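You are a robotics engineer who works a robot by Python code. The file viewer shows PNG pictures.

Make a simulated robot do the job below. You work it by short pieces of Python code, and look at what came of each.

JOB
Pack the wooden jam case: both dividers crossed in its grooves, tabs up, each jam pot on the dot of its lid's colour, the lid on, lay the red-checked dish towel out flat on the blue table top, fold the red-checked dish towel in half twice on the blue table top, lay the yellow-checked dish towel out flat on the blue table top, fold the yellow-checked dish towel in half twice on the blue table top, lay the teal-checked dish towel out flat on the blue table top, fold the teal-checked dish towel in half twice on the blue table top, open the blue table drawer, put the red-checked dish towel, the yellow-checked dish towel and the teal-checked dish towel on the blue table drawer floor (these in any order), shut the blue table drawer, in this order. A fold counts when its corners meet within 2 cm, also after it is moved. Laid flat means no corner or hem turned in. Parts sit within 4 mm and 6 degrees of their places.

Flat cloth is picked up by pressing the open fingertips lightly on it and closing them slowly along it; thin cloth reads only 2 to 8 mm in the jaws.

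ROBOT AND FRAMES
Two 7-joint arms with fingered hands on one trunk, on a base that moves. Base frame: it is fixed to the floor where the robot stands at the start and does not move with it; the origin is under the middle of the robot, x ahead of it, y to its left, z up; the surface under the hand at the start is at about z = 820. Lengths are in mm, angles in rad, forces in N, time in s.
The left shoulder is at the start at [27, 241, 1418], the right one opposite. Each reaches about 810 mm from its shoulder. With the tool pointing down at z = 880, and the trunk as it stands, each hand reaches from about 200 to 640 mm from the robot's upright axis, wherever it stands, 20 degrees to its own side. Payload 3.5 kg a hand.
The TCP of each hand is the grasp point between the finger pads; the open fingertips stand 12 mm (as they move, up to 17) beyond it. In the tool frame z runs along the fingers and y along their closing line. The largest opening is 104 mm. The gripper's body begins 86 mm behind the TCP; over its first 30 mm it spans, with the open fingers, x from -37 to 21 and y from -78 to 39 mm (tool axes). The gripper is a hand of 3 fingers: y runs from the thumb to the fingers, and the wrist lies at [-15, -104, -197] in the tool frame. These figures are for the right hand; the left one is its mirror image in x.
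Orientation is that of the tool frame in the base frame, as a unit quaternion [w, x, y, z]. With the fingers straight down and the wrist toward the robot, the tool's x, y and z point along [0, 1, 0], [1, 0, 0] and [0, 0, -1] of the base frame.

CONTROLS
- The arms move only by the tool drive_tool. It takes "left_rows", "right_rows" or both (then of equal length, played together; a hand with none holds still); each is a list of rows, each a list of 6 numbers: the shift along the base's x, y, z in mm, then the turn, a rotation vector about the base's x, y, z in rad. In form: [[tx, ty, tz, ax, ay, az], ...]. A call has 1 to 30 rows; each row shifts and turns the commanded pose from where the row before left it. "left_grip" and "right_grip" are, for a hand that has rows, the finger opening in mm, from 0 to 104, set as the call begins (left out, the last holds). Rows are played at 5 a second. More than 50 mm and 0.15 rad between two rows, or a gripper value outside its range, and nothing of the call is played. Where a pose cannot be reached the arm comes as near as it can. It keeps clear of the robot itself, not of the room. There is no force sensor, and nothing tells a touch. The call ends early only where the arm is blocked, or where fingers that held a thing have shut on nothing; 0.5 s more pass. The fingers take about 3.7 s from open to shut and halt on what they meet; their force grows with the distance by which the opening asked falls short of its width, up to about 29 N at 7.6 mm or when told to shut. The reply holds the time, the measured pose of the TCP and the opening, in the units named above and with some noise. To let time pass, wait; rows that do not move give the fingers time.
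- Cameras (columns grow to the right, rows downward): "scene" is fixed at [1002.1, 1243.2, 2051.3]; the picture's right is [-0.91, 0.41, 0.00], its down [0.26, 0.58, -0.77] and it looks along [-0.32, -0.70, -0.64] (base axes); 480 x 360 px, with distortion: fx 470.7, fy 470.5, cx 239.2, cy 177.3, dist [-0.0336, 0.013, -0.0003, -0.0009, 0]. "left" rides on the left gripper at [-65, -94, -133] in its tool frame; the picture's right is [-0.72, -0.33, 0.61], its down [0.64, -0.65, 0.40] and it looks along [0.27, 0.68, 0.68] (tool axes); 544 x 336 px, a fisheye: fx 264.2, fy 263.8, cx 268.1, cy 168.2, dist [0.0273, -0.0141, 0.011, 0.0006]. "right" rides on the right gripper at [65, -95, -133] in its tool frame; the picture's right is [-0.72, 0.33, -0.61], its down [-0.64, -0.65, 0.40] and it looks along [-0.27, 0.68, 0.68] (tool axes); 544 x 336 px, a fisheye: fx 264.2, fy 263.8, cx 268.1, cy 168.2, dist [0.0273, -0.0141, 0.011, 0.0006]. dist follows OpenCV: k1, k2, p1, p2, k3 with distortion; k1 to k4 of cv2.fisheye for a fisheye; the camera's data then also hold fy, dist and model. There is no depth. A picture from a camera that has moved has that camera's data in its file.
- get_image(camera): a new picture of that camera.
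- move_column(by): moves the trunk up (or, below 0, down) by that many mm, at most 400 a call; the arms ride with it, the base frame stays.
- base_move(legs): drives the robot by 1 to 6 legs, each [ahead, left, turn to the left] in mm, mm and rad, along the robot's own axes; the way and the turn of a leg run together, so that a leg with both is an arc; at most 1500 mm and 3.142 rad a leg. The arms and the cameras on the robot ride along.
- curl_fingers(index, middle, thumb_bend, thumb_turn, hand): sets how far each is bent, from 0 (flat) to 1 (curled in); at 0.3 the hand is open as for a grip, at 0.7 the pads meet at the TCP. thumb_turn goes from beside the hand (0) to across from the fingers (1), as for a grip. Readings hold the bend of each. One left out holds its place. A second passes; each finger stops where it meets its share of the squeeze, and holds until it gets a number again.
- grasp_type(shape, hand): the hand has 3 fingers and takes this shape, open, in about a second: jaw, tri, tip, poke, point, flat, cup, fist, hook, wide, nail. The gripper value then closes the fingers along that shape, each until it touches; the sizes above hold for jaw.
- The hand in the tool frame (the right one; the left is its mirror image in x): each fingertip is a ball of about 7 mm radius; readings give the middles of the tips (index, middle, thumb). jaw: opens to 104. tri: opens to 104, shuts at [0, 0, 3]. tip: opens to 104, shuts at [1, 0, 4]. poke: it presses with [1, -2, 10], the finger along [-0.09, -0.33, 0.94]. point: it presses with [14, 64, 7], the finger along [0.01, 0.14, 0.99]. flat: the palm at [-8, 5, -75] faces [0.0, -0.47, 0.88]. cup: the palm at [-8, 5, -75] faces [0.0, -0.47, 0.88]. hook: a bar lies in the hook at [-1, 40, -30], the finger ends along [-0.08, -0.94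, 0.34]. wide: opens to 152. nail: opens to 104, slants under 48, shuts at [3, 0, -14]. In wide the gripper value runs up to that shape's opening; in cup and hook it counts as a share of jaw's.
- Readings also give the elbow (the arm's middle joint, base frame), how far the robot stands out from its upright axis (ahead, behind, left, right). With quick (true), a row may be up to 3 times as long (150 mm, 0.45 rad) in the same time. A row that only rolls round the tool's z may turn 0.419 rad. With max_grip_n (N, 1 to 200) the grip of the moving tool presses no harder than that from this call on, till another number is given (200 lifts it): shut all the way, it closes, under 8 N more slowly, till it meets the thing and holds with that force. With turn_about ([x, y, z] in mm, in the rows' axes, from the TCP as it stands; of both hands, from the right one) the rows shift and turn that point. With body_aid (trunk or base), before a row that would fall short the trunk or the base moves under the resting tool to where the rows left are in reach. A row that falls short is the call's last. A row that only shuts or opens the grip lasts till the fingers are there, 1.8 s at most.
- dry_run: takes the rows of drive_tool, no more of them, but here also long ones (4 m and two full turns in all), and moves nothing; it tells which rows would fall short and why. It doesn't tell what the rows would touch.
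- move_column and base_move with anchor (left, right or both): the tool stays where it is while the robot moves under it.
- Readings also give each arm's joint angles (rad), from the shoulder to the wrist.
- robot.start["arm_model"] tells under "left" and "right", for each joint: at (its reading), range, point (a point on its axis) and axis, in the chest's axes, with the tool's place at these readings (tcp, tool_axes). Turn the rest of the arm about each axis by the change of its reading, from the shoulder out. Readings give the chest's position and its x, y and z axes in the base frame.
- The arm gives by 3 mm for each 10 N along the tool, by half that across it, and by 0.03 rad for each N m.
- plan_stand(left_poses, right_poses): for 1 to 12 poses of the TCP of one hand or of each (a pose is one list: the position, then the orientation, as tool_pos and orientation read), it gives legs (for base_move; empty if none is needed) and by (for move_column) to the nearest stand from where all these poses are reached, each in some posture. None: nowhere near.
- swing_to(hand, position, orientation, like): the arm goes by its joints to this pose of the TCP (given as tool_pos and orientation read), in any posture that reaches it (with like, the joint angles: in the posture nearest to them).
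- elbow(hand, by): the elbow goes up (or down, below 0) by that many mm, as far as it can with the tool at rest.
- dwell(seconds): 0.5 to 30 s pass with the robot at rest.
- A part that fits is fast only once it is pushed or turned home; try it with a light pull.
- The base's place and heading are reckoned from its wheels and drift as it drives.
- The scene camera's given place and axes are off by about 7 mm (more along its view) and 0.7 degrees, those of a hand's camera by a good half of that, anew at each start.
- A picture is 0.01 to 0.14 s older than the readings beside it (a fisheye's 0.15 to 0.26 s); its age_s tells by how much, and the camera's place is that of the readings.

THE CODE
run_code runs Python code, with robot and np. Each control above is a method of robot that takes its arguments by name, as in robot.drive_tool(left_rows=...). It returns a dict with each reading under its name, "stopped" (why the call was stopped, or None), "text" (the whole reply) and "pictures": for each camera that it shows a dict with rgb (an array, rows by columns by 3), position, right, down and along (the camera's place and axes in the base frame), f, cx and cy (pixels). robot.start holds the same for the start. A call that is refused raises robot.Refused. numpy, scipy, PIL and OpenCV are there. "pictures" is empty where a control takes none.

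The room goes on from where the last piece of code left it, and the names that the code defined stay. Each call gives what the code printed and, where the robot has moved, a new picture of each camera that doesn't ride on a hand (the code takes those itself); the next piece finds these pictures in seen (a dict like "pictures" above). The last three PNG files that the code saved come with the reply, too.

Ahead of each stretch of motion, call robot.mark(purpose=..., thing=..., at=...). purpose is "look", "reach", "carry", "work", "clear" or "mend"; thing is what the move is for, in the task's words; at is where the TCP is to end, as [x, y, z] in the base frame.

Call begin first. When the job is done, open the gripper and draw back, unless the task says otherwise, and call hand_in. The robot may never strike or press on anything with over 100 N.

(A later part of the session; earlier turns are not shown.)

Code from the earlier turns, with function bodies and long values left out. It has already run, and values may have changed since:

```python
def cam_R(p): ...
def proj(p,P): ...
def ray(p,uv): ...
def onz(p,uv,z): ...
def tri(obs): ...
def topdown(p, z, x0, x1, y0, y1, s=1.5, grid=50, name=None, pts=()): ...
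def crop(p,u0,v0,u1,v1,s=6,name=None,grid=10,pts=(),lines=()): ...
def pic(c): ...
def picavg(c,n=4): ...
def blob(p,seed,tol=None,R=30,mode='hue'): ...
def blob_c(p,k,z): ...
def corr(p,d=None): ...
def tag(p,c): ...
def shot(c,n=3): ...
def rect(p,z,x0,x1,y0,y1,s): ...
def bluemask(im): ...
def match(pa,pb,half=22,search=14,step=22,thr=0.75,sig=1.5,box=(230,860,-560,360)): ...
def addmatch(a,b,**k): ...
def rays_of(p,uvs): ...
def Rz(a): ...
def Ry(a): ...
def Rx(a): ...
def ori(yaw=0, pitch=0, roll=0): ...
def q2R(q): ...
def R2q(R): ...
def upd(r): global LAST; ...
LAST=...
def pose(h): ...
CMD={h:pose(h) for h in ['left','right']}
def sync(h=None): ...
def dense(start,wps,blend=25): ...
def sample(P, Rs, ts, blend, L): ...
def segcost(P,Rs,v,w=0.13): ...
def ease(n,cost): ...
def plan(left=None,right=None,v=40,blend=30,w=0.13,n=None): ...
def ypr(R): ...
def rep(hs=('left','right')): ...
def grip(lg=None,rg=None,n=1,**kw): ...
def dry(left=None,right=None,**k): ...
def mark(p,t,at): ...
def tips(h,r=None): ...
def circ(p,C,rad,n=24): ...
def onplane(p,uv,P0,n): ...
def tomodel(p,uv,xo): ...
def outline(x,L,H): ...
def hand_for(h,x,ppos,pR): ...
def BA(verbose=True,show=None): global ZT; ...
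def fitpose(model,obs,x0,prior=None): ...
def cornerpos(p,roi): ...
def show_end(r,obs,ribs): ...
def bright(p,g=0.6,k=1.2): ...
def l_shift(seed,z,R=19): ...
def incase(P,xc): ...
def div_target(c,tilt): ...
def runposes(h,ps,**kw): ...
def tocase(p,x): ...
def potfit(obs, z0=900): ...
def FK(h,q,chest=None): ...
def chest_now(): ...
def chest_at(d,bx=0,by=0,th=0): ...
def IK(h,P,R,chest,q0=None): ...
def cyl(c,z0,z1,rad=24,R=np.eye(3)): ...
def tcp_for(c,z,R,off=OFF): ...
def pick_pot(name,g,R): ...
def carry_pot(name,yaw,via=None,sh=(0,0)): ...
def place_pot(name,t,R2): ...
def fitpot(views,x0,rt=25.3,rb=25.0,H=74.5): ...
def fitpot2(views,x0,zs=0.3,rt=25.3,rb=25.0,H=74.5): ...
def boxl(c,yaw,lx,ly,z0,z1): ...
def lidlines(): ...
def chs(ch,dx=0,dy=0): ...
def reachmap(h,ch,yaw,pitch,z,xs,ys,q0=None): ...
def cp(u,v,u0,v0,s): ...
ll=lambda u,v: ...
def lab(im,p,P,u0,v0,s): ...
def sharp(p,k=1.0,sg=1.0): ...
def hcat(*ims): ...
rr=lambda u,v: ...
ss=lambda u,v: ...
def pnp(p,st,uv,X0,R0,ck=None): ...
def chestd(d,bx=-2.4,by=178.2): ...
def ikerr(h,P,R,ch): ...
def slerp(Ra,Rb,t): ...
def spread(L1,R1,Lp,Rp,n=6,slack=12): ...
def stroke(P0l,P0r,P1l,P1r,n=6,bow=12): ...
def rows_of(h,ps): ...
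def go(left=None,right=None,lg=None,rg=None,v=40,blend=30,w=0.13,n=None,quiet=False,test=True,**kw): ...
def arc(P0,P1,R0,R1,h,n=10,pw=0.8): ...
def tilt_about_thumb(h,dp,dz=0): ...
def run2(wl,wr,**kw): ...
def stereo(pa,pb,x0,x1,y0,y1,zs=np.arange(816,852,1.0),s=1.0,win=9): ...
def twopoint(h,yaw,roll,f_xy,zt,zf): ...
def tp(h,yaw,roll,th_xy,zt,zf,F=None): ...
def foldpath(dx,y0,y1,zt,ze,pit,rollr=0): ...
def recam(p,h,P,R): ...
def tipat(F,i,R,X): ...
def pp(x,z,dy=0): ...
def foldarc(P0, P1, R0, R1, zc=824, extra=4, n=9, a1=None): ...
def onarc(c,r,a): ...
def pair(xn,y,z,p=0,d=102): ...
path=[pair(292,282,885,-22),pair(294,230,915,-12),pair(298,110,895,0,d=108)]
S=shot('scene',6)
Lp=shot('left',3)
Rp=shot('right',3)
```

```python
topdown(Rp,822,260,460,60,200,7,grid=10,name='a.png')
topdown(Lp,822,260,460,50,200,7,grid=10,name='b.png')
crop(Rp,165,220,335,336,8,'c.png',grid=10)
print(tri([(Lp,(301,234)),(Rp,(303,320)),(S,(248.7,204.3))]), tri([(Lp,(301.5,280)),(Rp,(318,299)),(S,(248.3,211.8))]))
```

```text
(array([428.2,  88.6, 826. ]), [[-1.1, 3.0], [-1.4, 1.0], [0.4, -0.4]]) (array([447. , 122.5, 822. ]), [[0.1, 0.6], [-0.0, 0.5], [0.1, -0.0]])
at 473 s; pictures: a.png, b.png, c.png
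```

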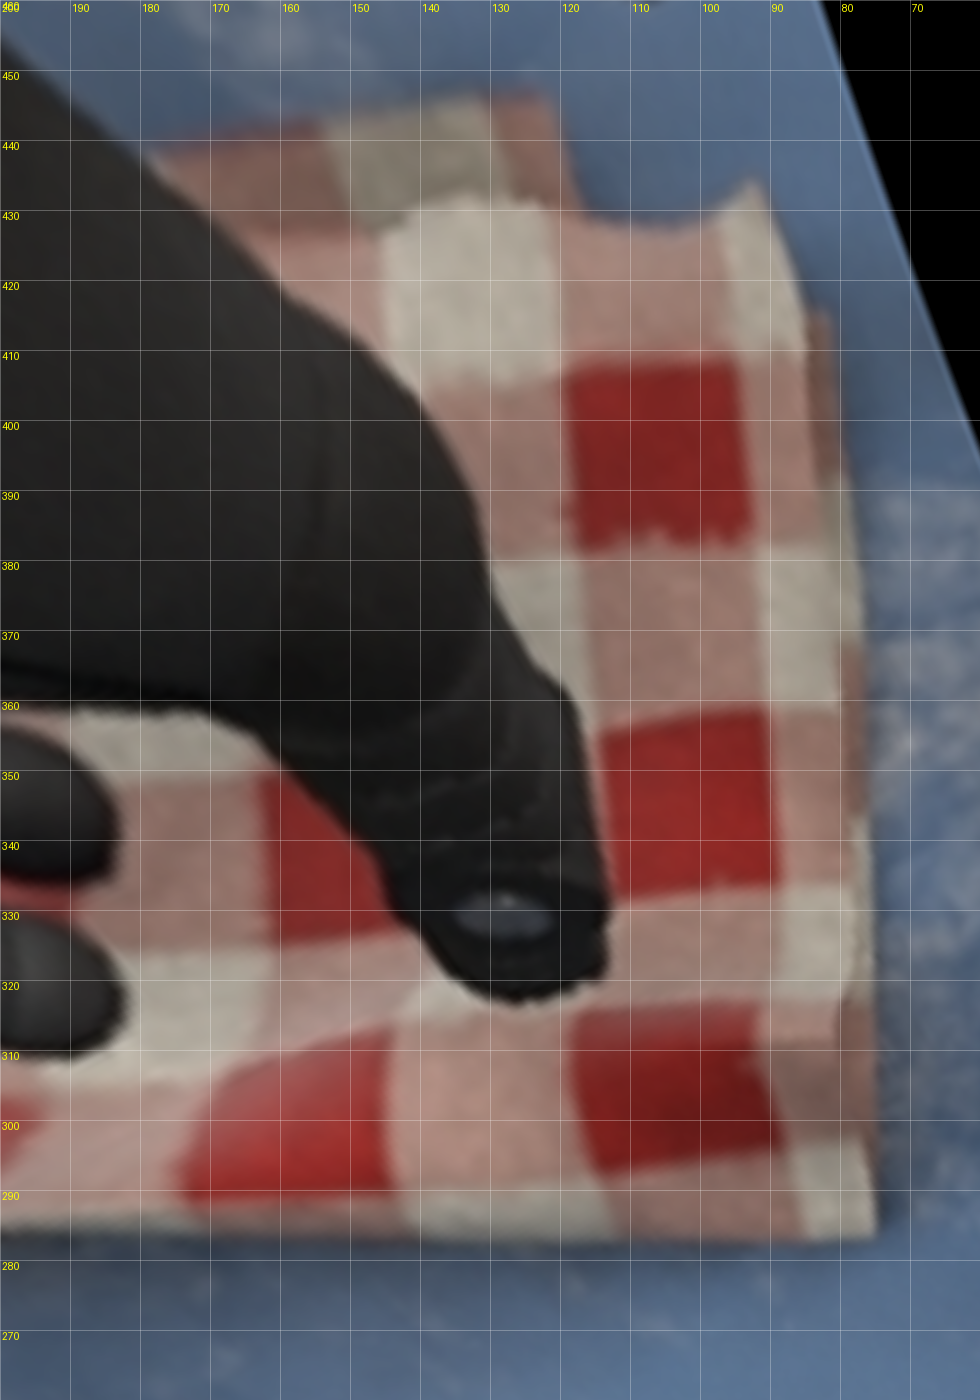

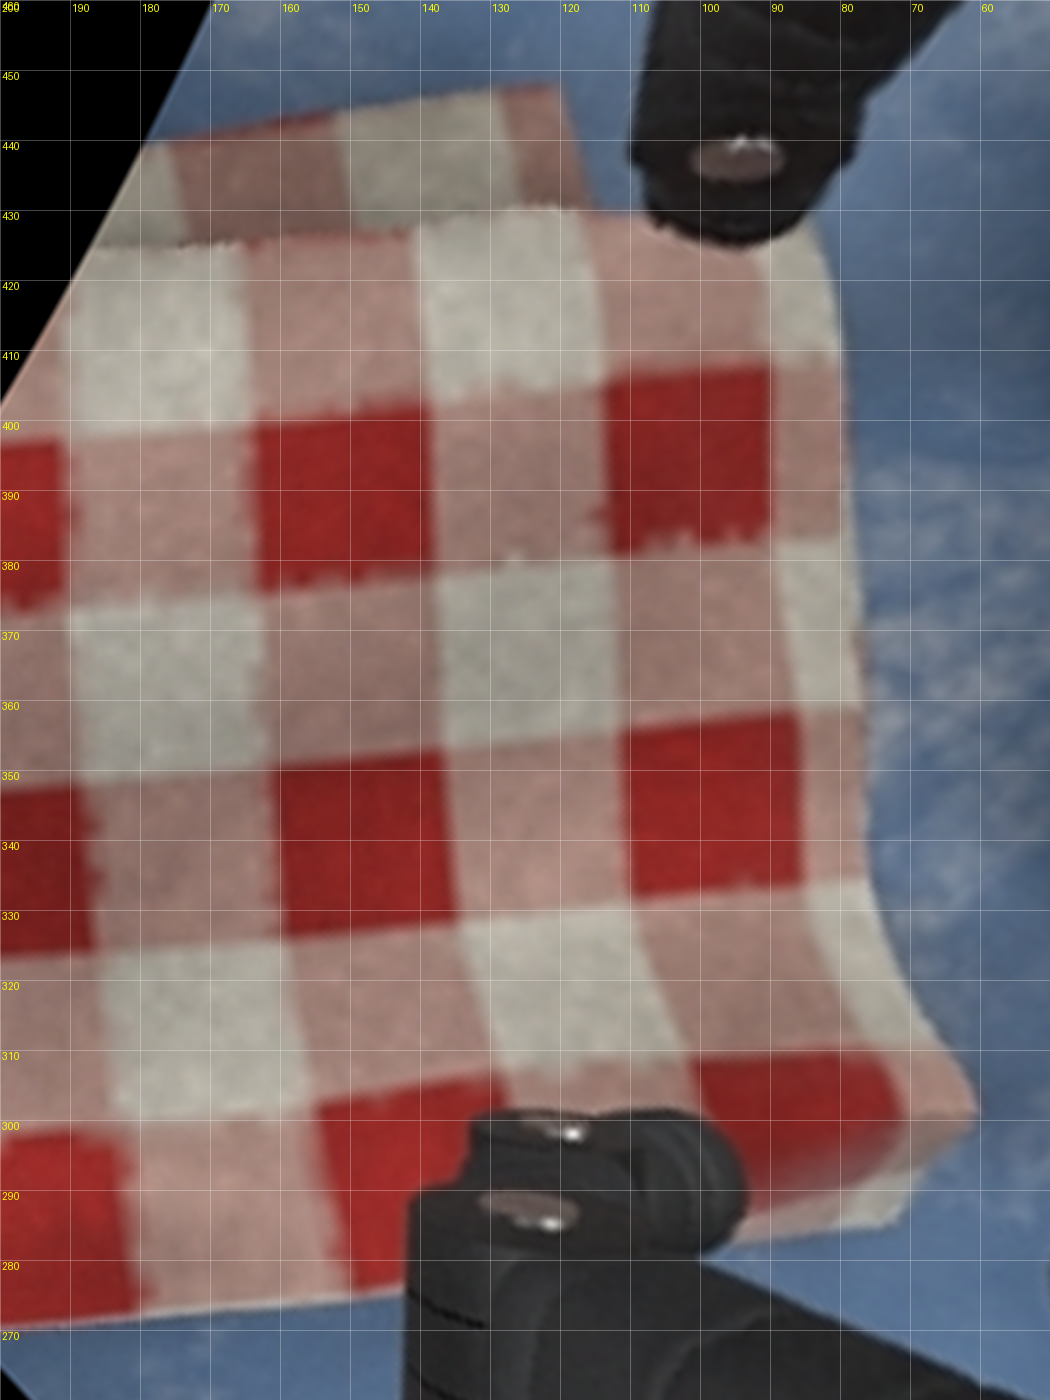

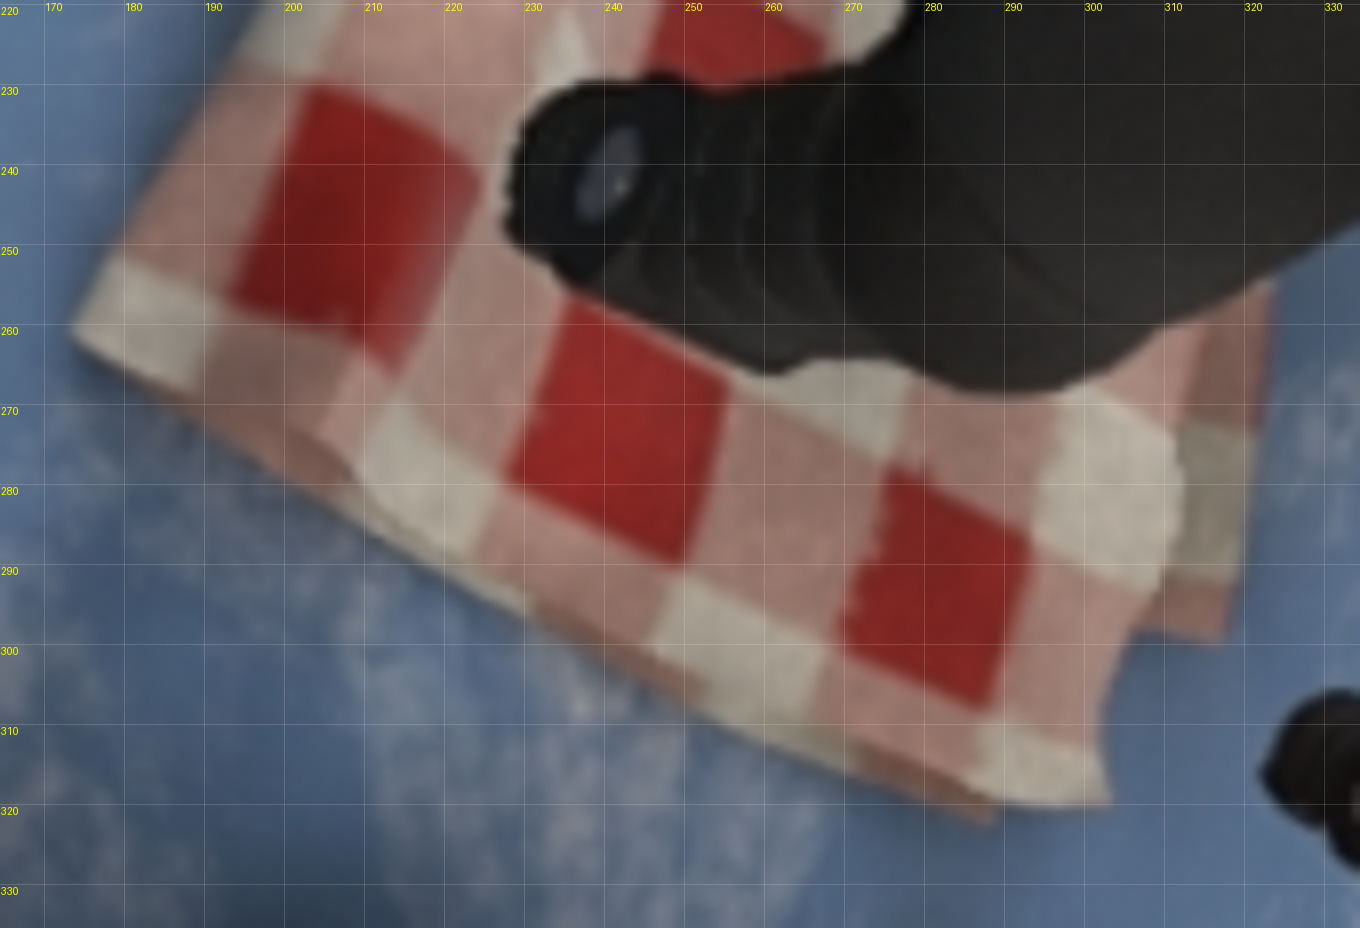

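```python
for y,p in ((10,-5),(20,-5),(30,-5),(15,-12),(40,-3)):
    R=ori(y,p,0)
    rows,end=plan(None,[(np.array([298,92,880.]),R),(np.array([298,88,832.]),R)],20,10,0.13,None)
    t=robot.dry_run(right_rows=rows['right'][:30])['text']; print(y,p,len(rows['right']),t[:400])
```

```text
10 -5 15 right hand would fall short: row 2, 3, 4, 5, 6, 7, 8, 9, 10, 11, 12 (row 2: joint 4 at its end (1 is at the shoulder); short by 3.0 mm and 0.105 rad; the last pose is in reach with the trunk moved by 100.0 mm; with body_aid the robot looks for a place from which the rows are in reach)
right fingertips at the last pose, as now bent (base frame): [[318.0, 98.0, 826.0], [321.0, 81.0, 826.0], [275.0, 
20 -5 14 right hand would fall short: row 2, 3, 4, 5, 6, 7, 8, 9, 10, 11 (row 2: joint 4 at its end (1 is at the shoulder); short by 3.0 mm and 0.087 rad; the last pose is in reach with the trunk moved by 100.0 mm; with body_aid the robot looks for a place from which the rows are in reach)
right fingertips at the last pose, as now bent (base frame): [[316.0, 102.0, 826.0], [322.0, 86.0, 826.0], [276.0, 81.
30 -5 12 right hand would fall short: row 2, 3, 4, 5, 6, 7, 8, 9 (row 2: joint 4 at its end (1 is at the shoulder); short by 3.0 mm and 0.105 rad; the last pose is in reach with the trunk moved by 100.0 mm; with body_aid the robot looks for a place from which the rows are in reach)
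right fingertips at the last pose, as now bent (base frame): [[314.0, 105.0, 826.0], [322.0, 90.0, 826.0], [278.0, 77.0, 831.0
15 -12 14 right hand would fall short: row 2, 3, 4, 5, 6, 7, 8, 9, 10, 11 (row 2: joint 4 at its end (1 is at the shoulder); short by 3.0 mm and 0.105 rad; the last pose is in reach with the trunk moved by 50.0 mm; with body_aid the robot looks for a place from which the rows are in reach)
right fingertips at the last pose, as now bent (base frame): [[316.0, 99.0, 823.0], [321.0, 83.0, 823.0], [276.0, 82.0,
40 -3 11 right hand would fall short: row 2, 3, 4, 5, 6, 7, 8 (row 2: joint 4 at its end (1 is at the shoulder); short by 3.0 mm and 0.105 rad; the last pose is in reach with the trunk moved by 100.0 mm; with body_aid the robot looks for a place from which the rows are in reach)
right fingertips at the last pose, as now bent (base frame): [[311.0, 107.0, 826.0], [322.0, 94.0, 826.0], [280.0, 74.0, 830.0]]
at 473 s; pictures: scene
```

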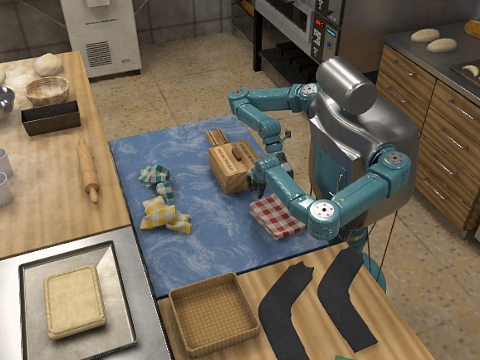

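```python
mark('mend','red-checked dish towel',[298,88,860])
r=upd(robot.base_move(legs=[[-110,0,0]],anchor='both')); print(r['stopped'],r['robot x, y, heading']); rep(); sync()
RT=ori(14,-6,0); RH=ori(-86,-1.5,0)
wr=[(np.array([298,100,885.]),slerp(CMD['right'][1],RT,.7)),(np.array([298,89,862.]),RT)]
wl=[(np.array([402,104,885.]),RH),(np.array([402,103,875.]),RH)]
go(left=wl,right=wr,rg=38,lg=25,v=20,blend=10)
S=shot('scene',4); Lp=shot('left',3); Rp=shot('right',3)
pr=[np.r_[t[:2],822] for t in tips('right')]; pl=[np.r_[t[:2],822] for t in tips('left')]
print(tips('right').round(1),tips('left').round(1))
topdown(Rp,822,250,460,40,200,6,grid=10,name='a.png',pts=pr+pl)
topdown(Lp,822,250,460,40,200,6,grid=10,name='b.png',pts=pr+pl)
```

```text
None [-113.2, 175.5, 0.007]
left [402.6 105.9 893.7] [-90.3  -0.    0.1] w 31.5 err [-3.4 -0.1 -1.3] [-0.  -0.1 -0.3] q [1.63, 0.19, -1.46, 1.34, 1.72, -1.04, -0.52] elb [275.0, 450.0, 1083.0]
right [294.8 114.4 894.3] [90.  -0.   0.2] w 31.7 err [-3.2  0.4 -0.7] [-0.   0.2  0. ] q [1.46, 0.76, -1.31, 2.09, 1.58, -1.1, -0.31] elb [207.0, -248.0, 1057.0]
t 478.4 rows 12 stopped None
left [401.9 102.8 874.8] [-86.2  -1.6   0.1] w 22.9 err [-0.1 -0.2 -0.2] [ 0.1 -0.  -0.2] q [1.61, 0.18, -1.5, 1.35, 1.64, -1.0, -0.41] elb [274.0, 447.0, 1078.0]
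right [297.2  89.  862.2] [13.8 -5.9  0.3] w 37.8 err [-0.8  0.   0.2] [ 0.3  0.  -0.2] q [1.37, 0.66, -1.39, 2.37, 0.77, -1.63, 1.35] elb [216.0, -224.0, 1029.0]
[[320.5 101.  854.9]
 [325.9  84.3 855.2]
 [270.6  82.5 862. ]] [[396.9  83.  870.2]
 [414.3  83.6 870.6]
 [400.7 122.7 872.6]]
at 478 s; pictures: scene, a.png, b.png
```

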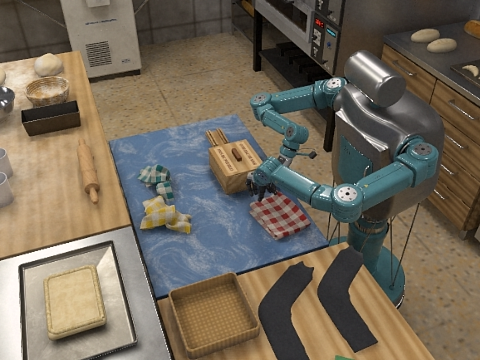

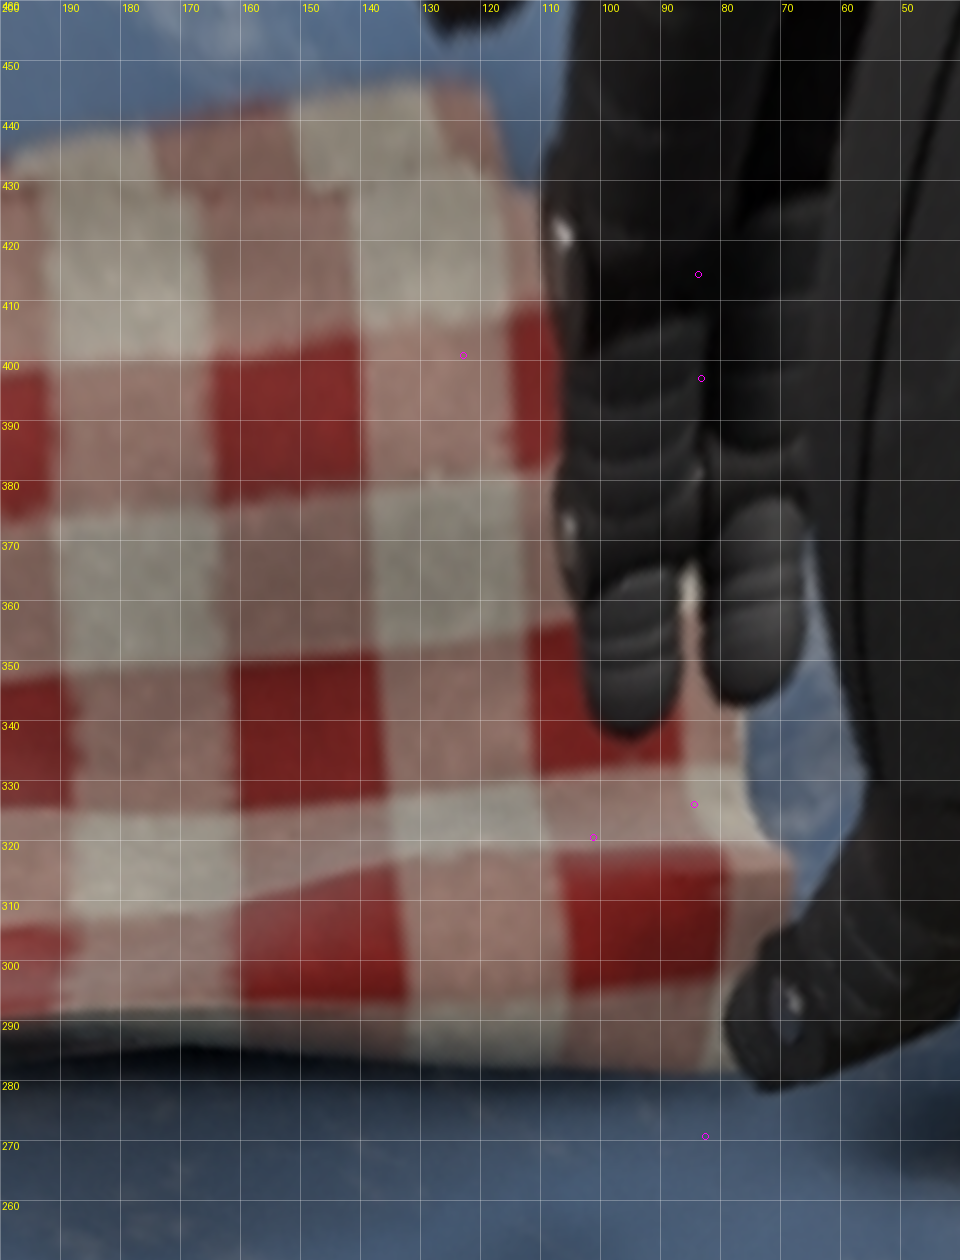

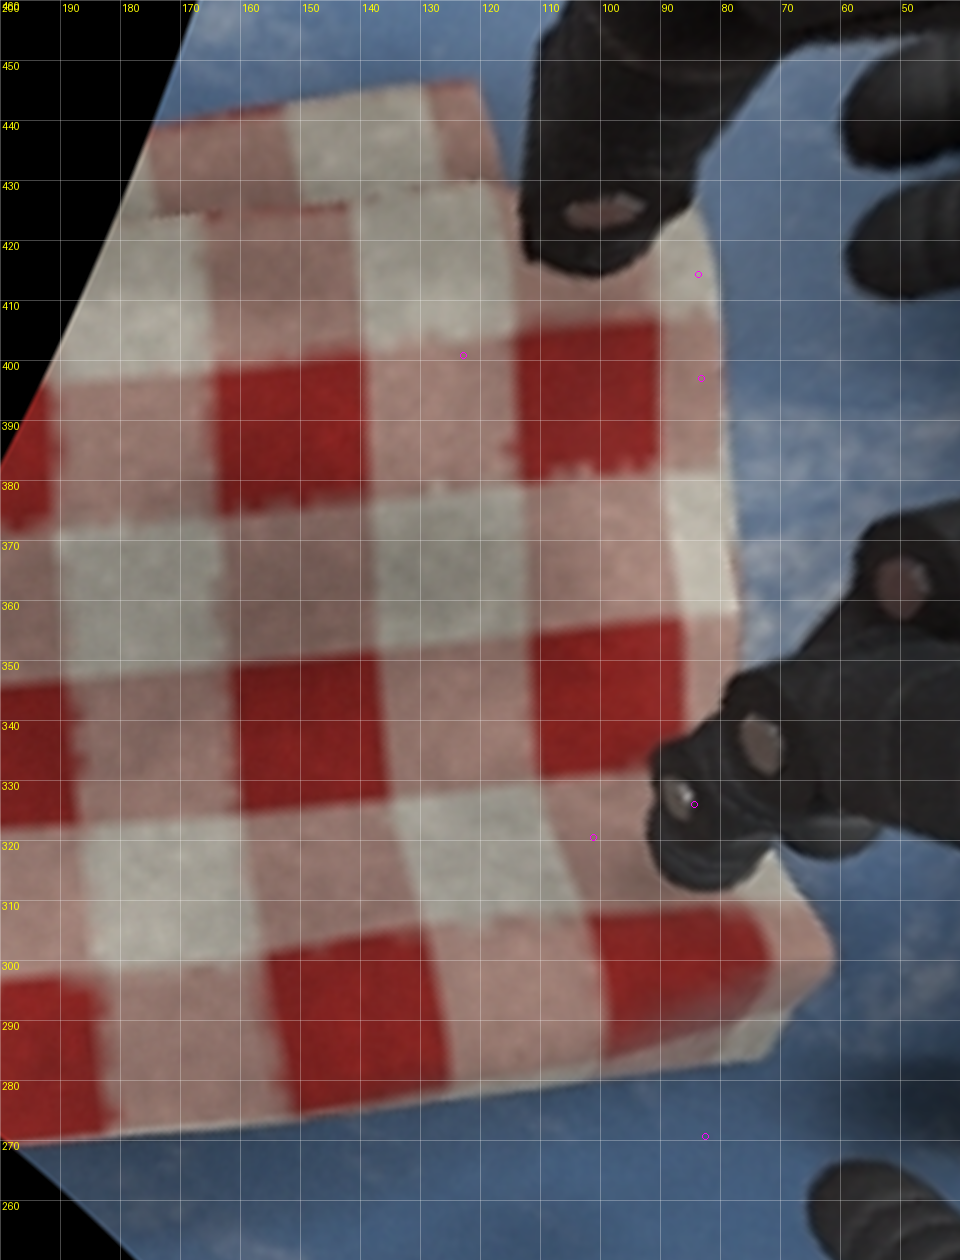

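```python
RT=ori(6,1,0)
mark('mend','red-checked dish towel',[298,90,831])
go(right=[(np.array([298,90,845.]),RT),(np.array([298,90,831.]),RT)],v=9,blend=4)
print(tips('right').round(1))
grip(rg=0,n=1,max_grip_n=26)
print(tips('right').round(1))
S=shot('scene',4); Lp=shot('left',3); Rp=shot('right',3)
pl=[np.r_[t[:2],822] for t in tips('left')]
topdown(Rp,822,250,460,40,200,6,grid=10,name='a.png',pts=pl)
topdown(Lp,822,250,460,40,200,6,grid=10,name='b.png',pts=pl)
crop(sharp(S),230,170,320,260,11,'c.png',grid=5)
```

```text
t 479.7 rows 5 stopped None
right [297.9  91.  833.6] [6.2 1.4 0. ] w 38.0 err [-0.1  1.   2.6] [ 0.  -0.4  0.2] q [1.28, 0.63, -1.5, 2.4, 0.46, -1.71, 1.52] elb [210.0, -214.0, 1001.0]
[[322.2 100.  830.4]
 [326.4  82.5 830.2]
 [270.9  88.1 829.9]]
t 482.5 stopped None [('right', 0.0, [297.5, 90.9, 833.5])]
[[308.7  96.7 831.5]
 [302.8  81.3 829.5]
 [294.6  92.2 830.7]]
at 483 s; pictures: scene, a.png, b.png, c.png
```

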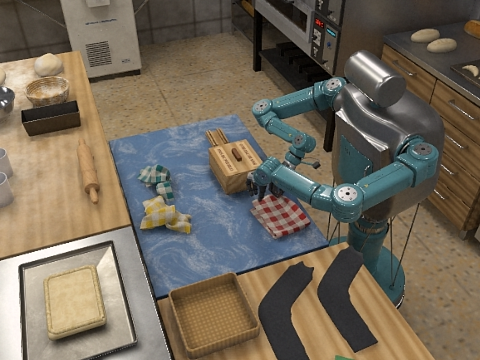

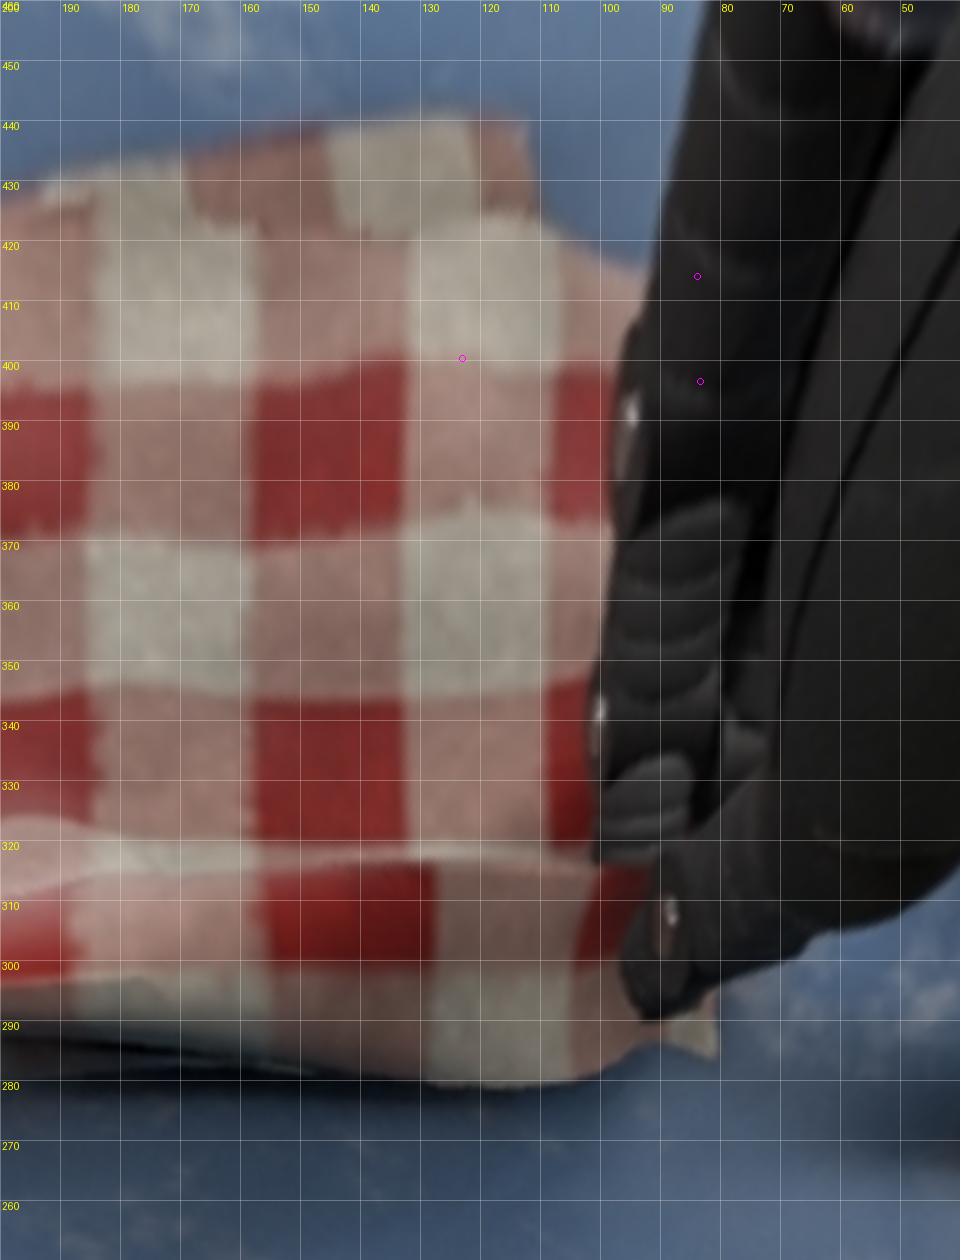

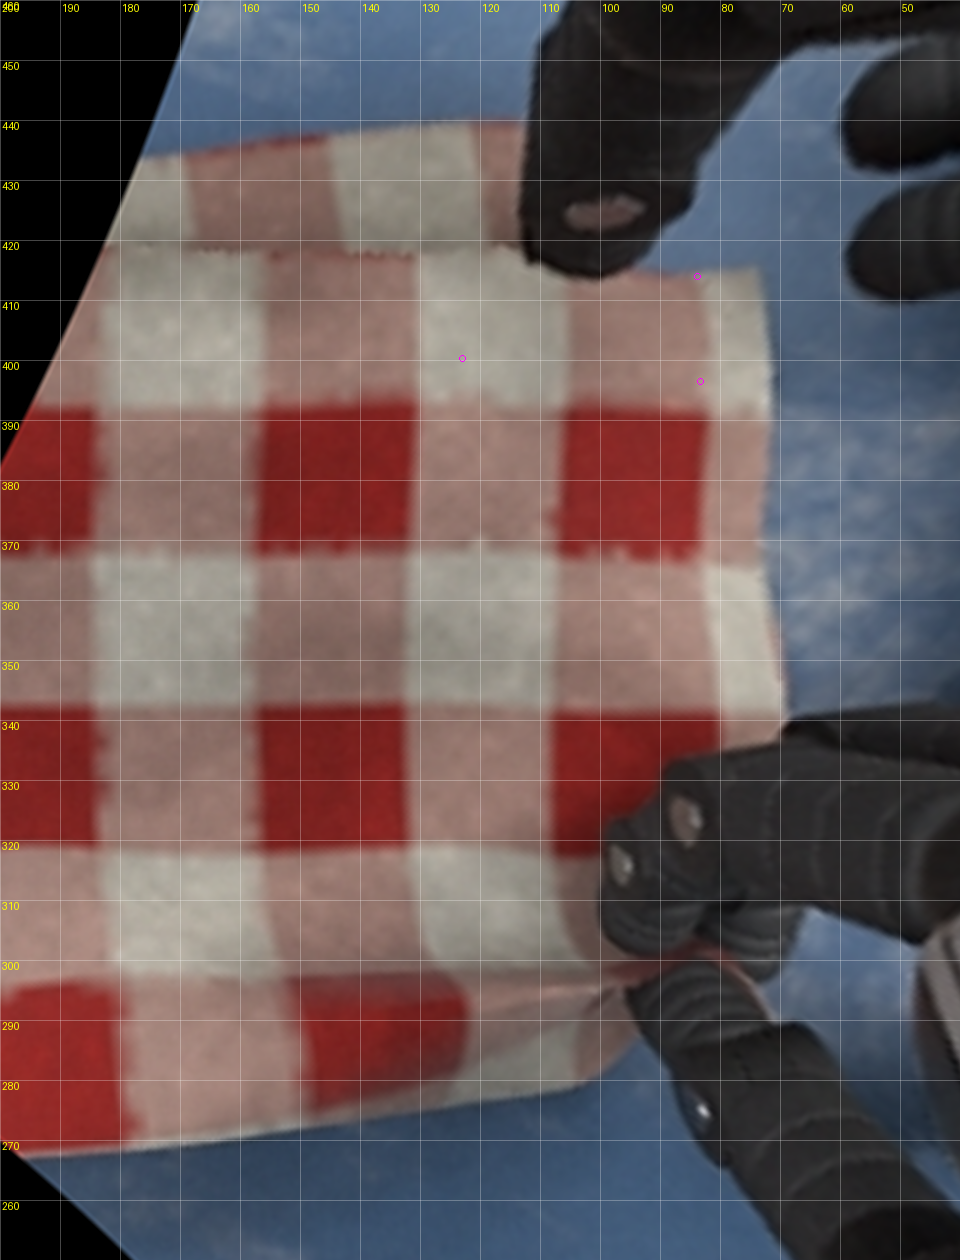

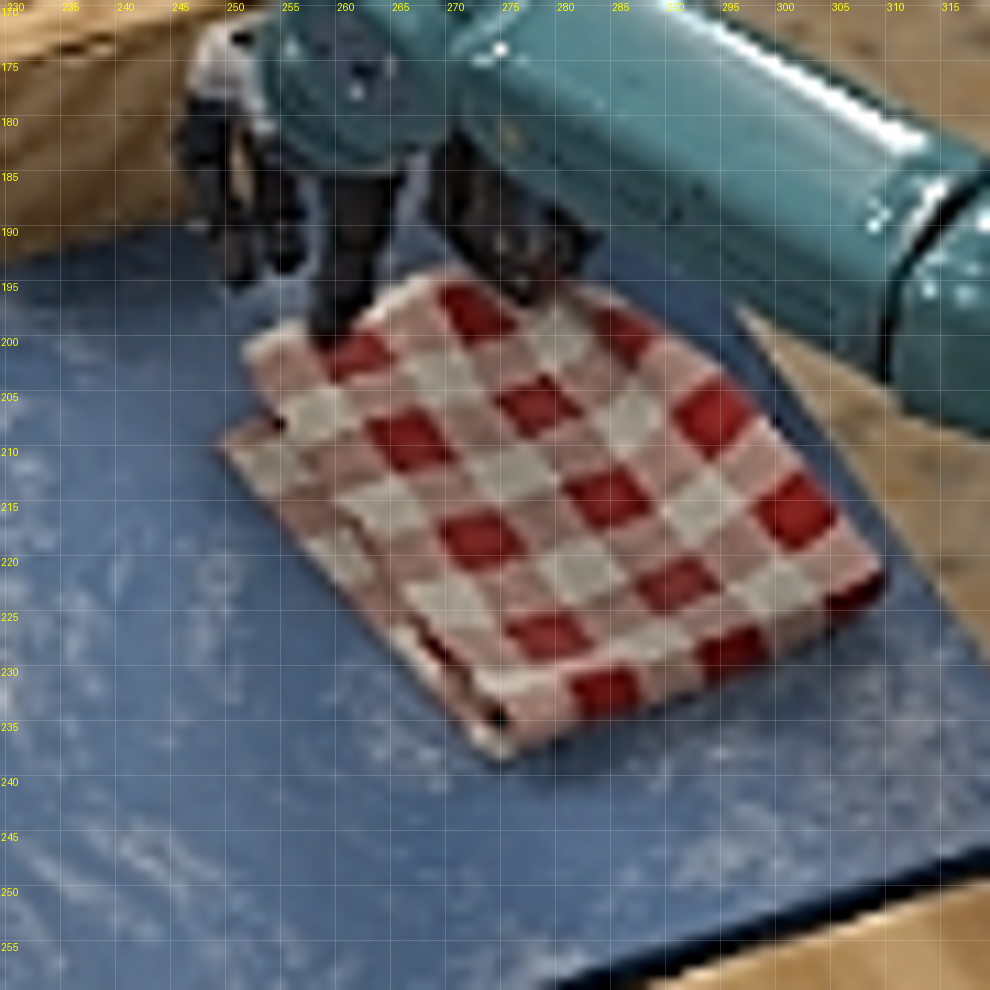

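```python
RH=ori(-90,-1.5,0)
mark('mend','red-checked dish towel',[390,96,830])
go(left=[(np.array([391,96,850.]),RH),(np.array([391,96,830.]),RH)],v=11,blend=4)
print(tips('left').round(1))
Lp=shot('left',3)
crop(Lp,220,140,400,300,6,'a.png',grid=10)
```

```text
t 484.2 rows 6 stopped None
left [390.2  95.1 834.7] [-89.8  -1.5   0.3] w 23.1 err [-0.8 -0.9  4.7] [-0.  -0.3  0.2] q [1.53, 0.15, -1.52, 1.32, 1.61, -0.96, -0.49] elb [270.0, 439.0, 1053.0]
[[384.   75.7 830.2]
 [401.3  75.9 830.3]
 [390.4 116.2 831.9]]
at 484 s; pictures: scene, a.png
```

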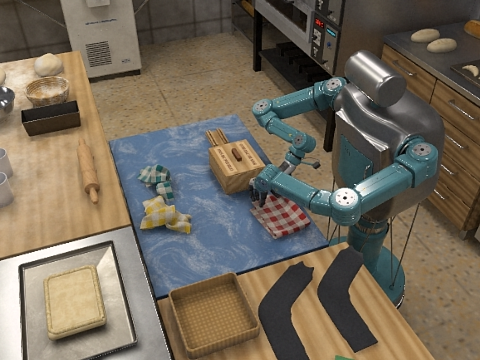

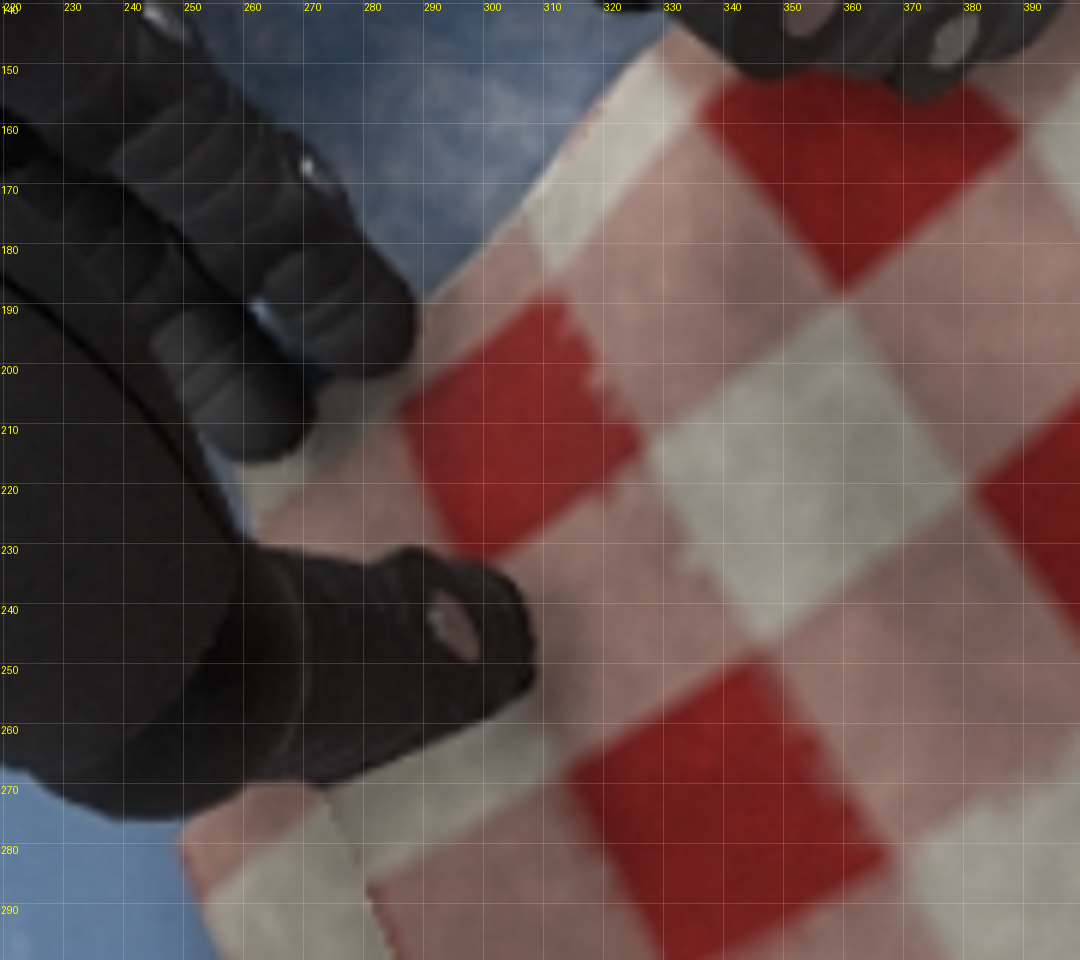

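```python
grip(lg=0,n=1,max_grip_n=26)
print(tips('left').round(1))
mark('mend','red-checked dish towel',[300,104,875])
go(left=[(np.array([391,96,845.]),RH),(np.array([393,108,875.]),RH)],right=[(np.array([298,91,845.]),RT),(np.array([301,101,875.]),RT)],v=11,blend=5)
S=shot('scene',4); Lp=shot('left',3); Rp=shot('right',3)
crop(sharp(S),230,170,320,260,11,'a.png',grid=5)
crop(Lp,0,0,544,336,2,'b.png',grid=20)
crop(Rp,0,0,544,336,2,'c.png',grid=20)
```

```text
t 486.3 stopped None [('left', 1.3, [390.7, 95.4, 832.8])]
[[384.4  98.7 830.8]
 [398.9  97.4 831.2]
 [392.3 103.7 833.5]]
t 487.6 rows 6 stopped stopped in row 4 (left hand): the held thing left the tool; the commanded pose is now the measured one
left [391.7 102.6 861.7] [-89.8  -1.6   0.1] w 0.0 err [ -1.3  -5.4 -13.3] [ 0.1 -0.1  0.2] q [1.59, 0.18, -1.52, 1.37, 1.66, -0.99, -0.47] elb [273.0, 448.0, 1070.0]
right [299.7  97.1 861.7] [ 6.2  1.  -0.1] w 0.0 err [ -1.3  -3.9 -13.3] [-0.1  0.   0.2] q [1.35, 0.59, -1.44, 2.41, 0.57, -1.78, 1.53] elb [223.0, -205.0, 1016.0]
['stopped in row 4 (left hand): the held thing left the tool; the commanded pose is now the measured one']
Traceback (most recent call last):
  File "code294", line 4, in <module>
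    go(left=[(np.array([391,96,845.]),RH),(np.array([393,108,875.]),RH)],right=[(np.array([298,91,845.]),RT),(np.array([301,101,875.]),RT)],v=11,blend=5)
    ~~^^^^^^^^^^^^^^^^^^^^^^^^^^^^^^^^^^^^^^^^^^^^^^^^^^^^^^^^^^^^^^^^^^^^^^^^^^^^^^^^^^^^^^^^^^^^^^^^^^^^^^^^^^^^^^^^^^^^^^^^^^^^^^^^^^^^^^^^^^^^^^^^^^^
  File "code155", line 22, in go
    raise RuntimeError('move ended early')
RuntimeError: move ended early
at 488 s; pictures: scene
```

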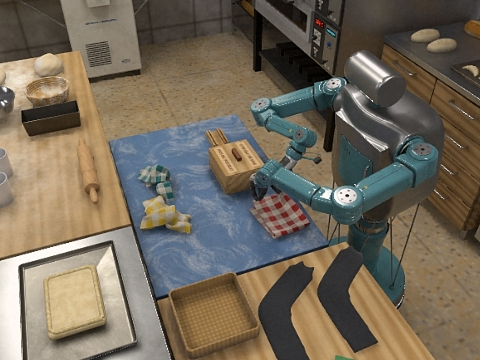

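```python
S=shot('scene',4); Lp=shot('left',3); Rp=shot('right',3)
print(tips('left').round(1), LAST['left_fingertips'])
crop(sharp(S),230,170,320,260,11,'a.png',grid=5)
crop(Lp,200,100,440,336,4,'b.png',grid=20)
crop(Rp,0,0,544,336,2,'c.png',grid=20)
```

```text
[[385.1 104.5 859.2]
 [403.5 103.9 859. ]
 [394.1 108.2 862.7]] [[-6.6, -1.9, 2.5], [11.8, -1.2, 2.8], [2.4, -5.6, -0.8]]
at 488 s; pictures: a.png, b.png, c.png
```

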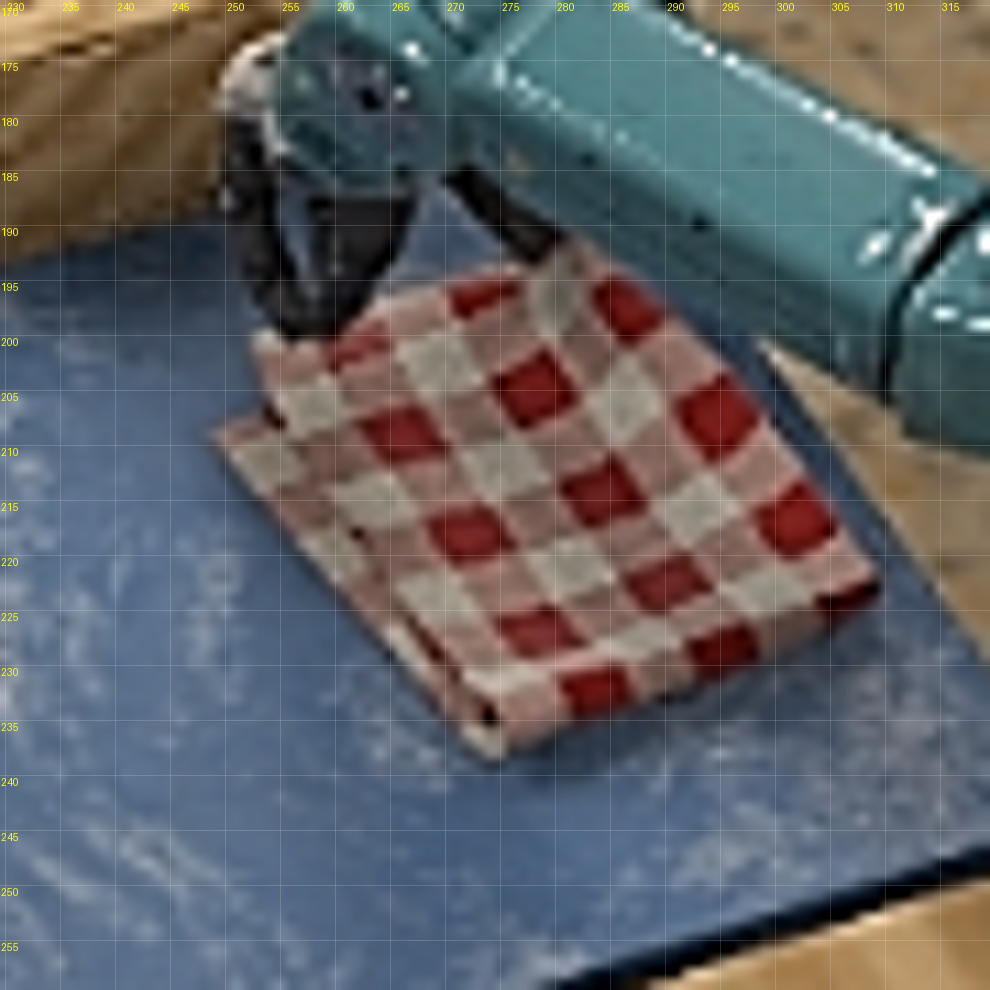

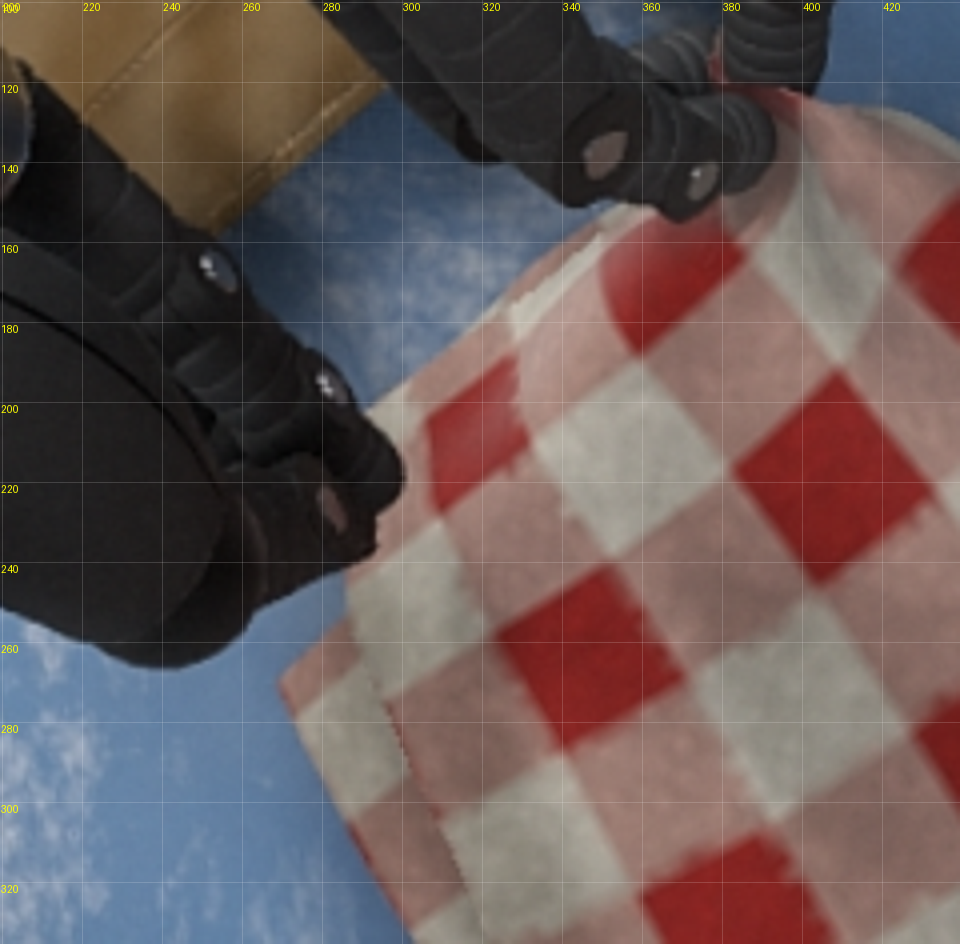

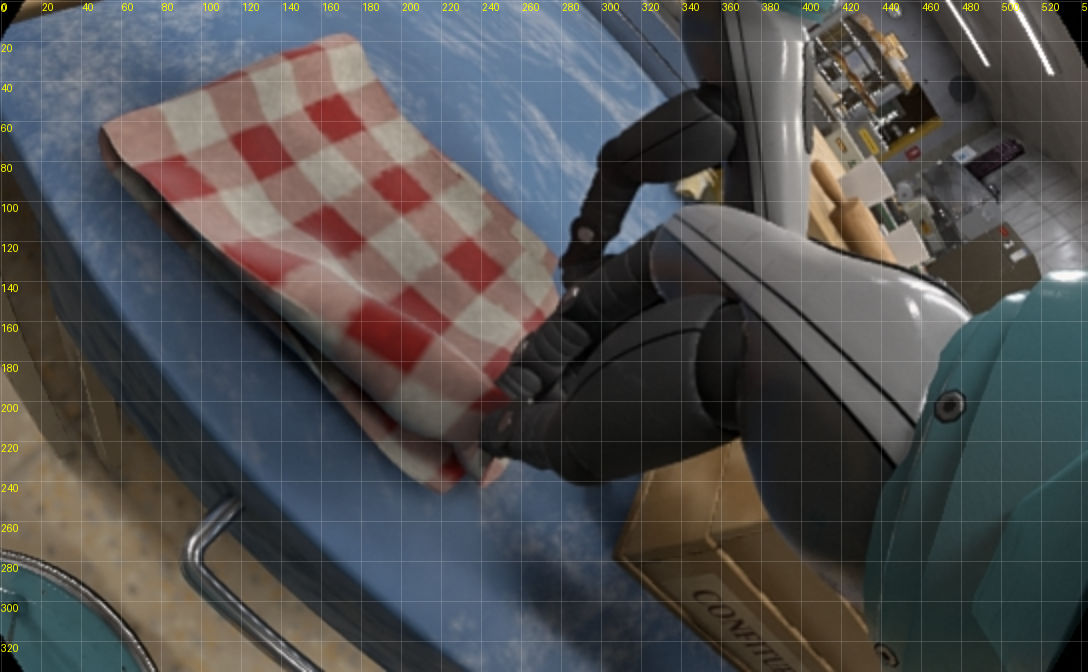

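```python
topdown(Lp,824,250,460,40,200,6,grid=10,name='a.png')
topdown(S,824,250,460,40,320,4,grid=10,name='b.png')
```

```text
at 488 s; pictures: a.png, b.png
```

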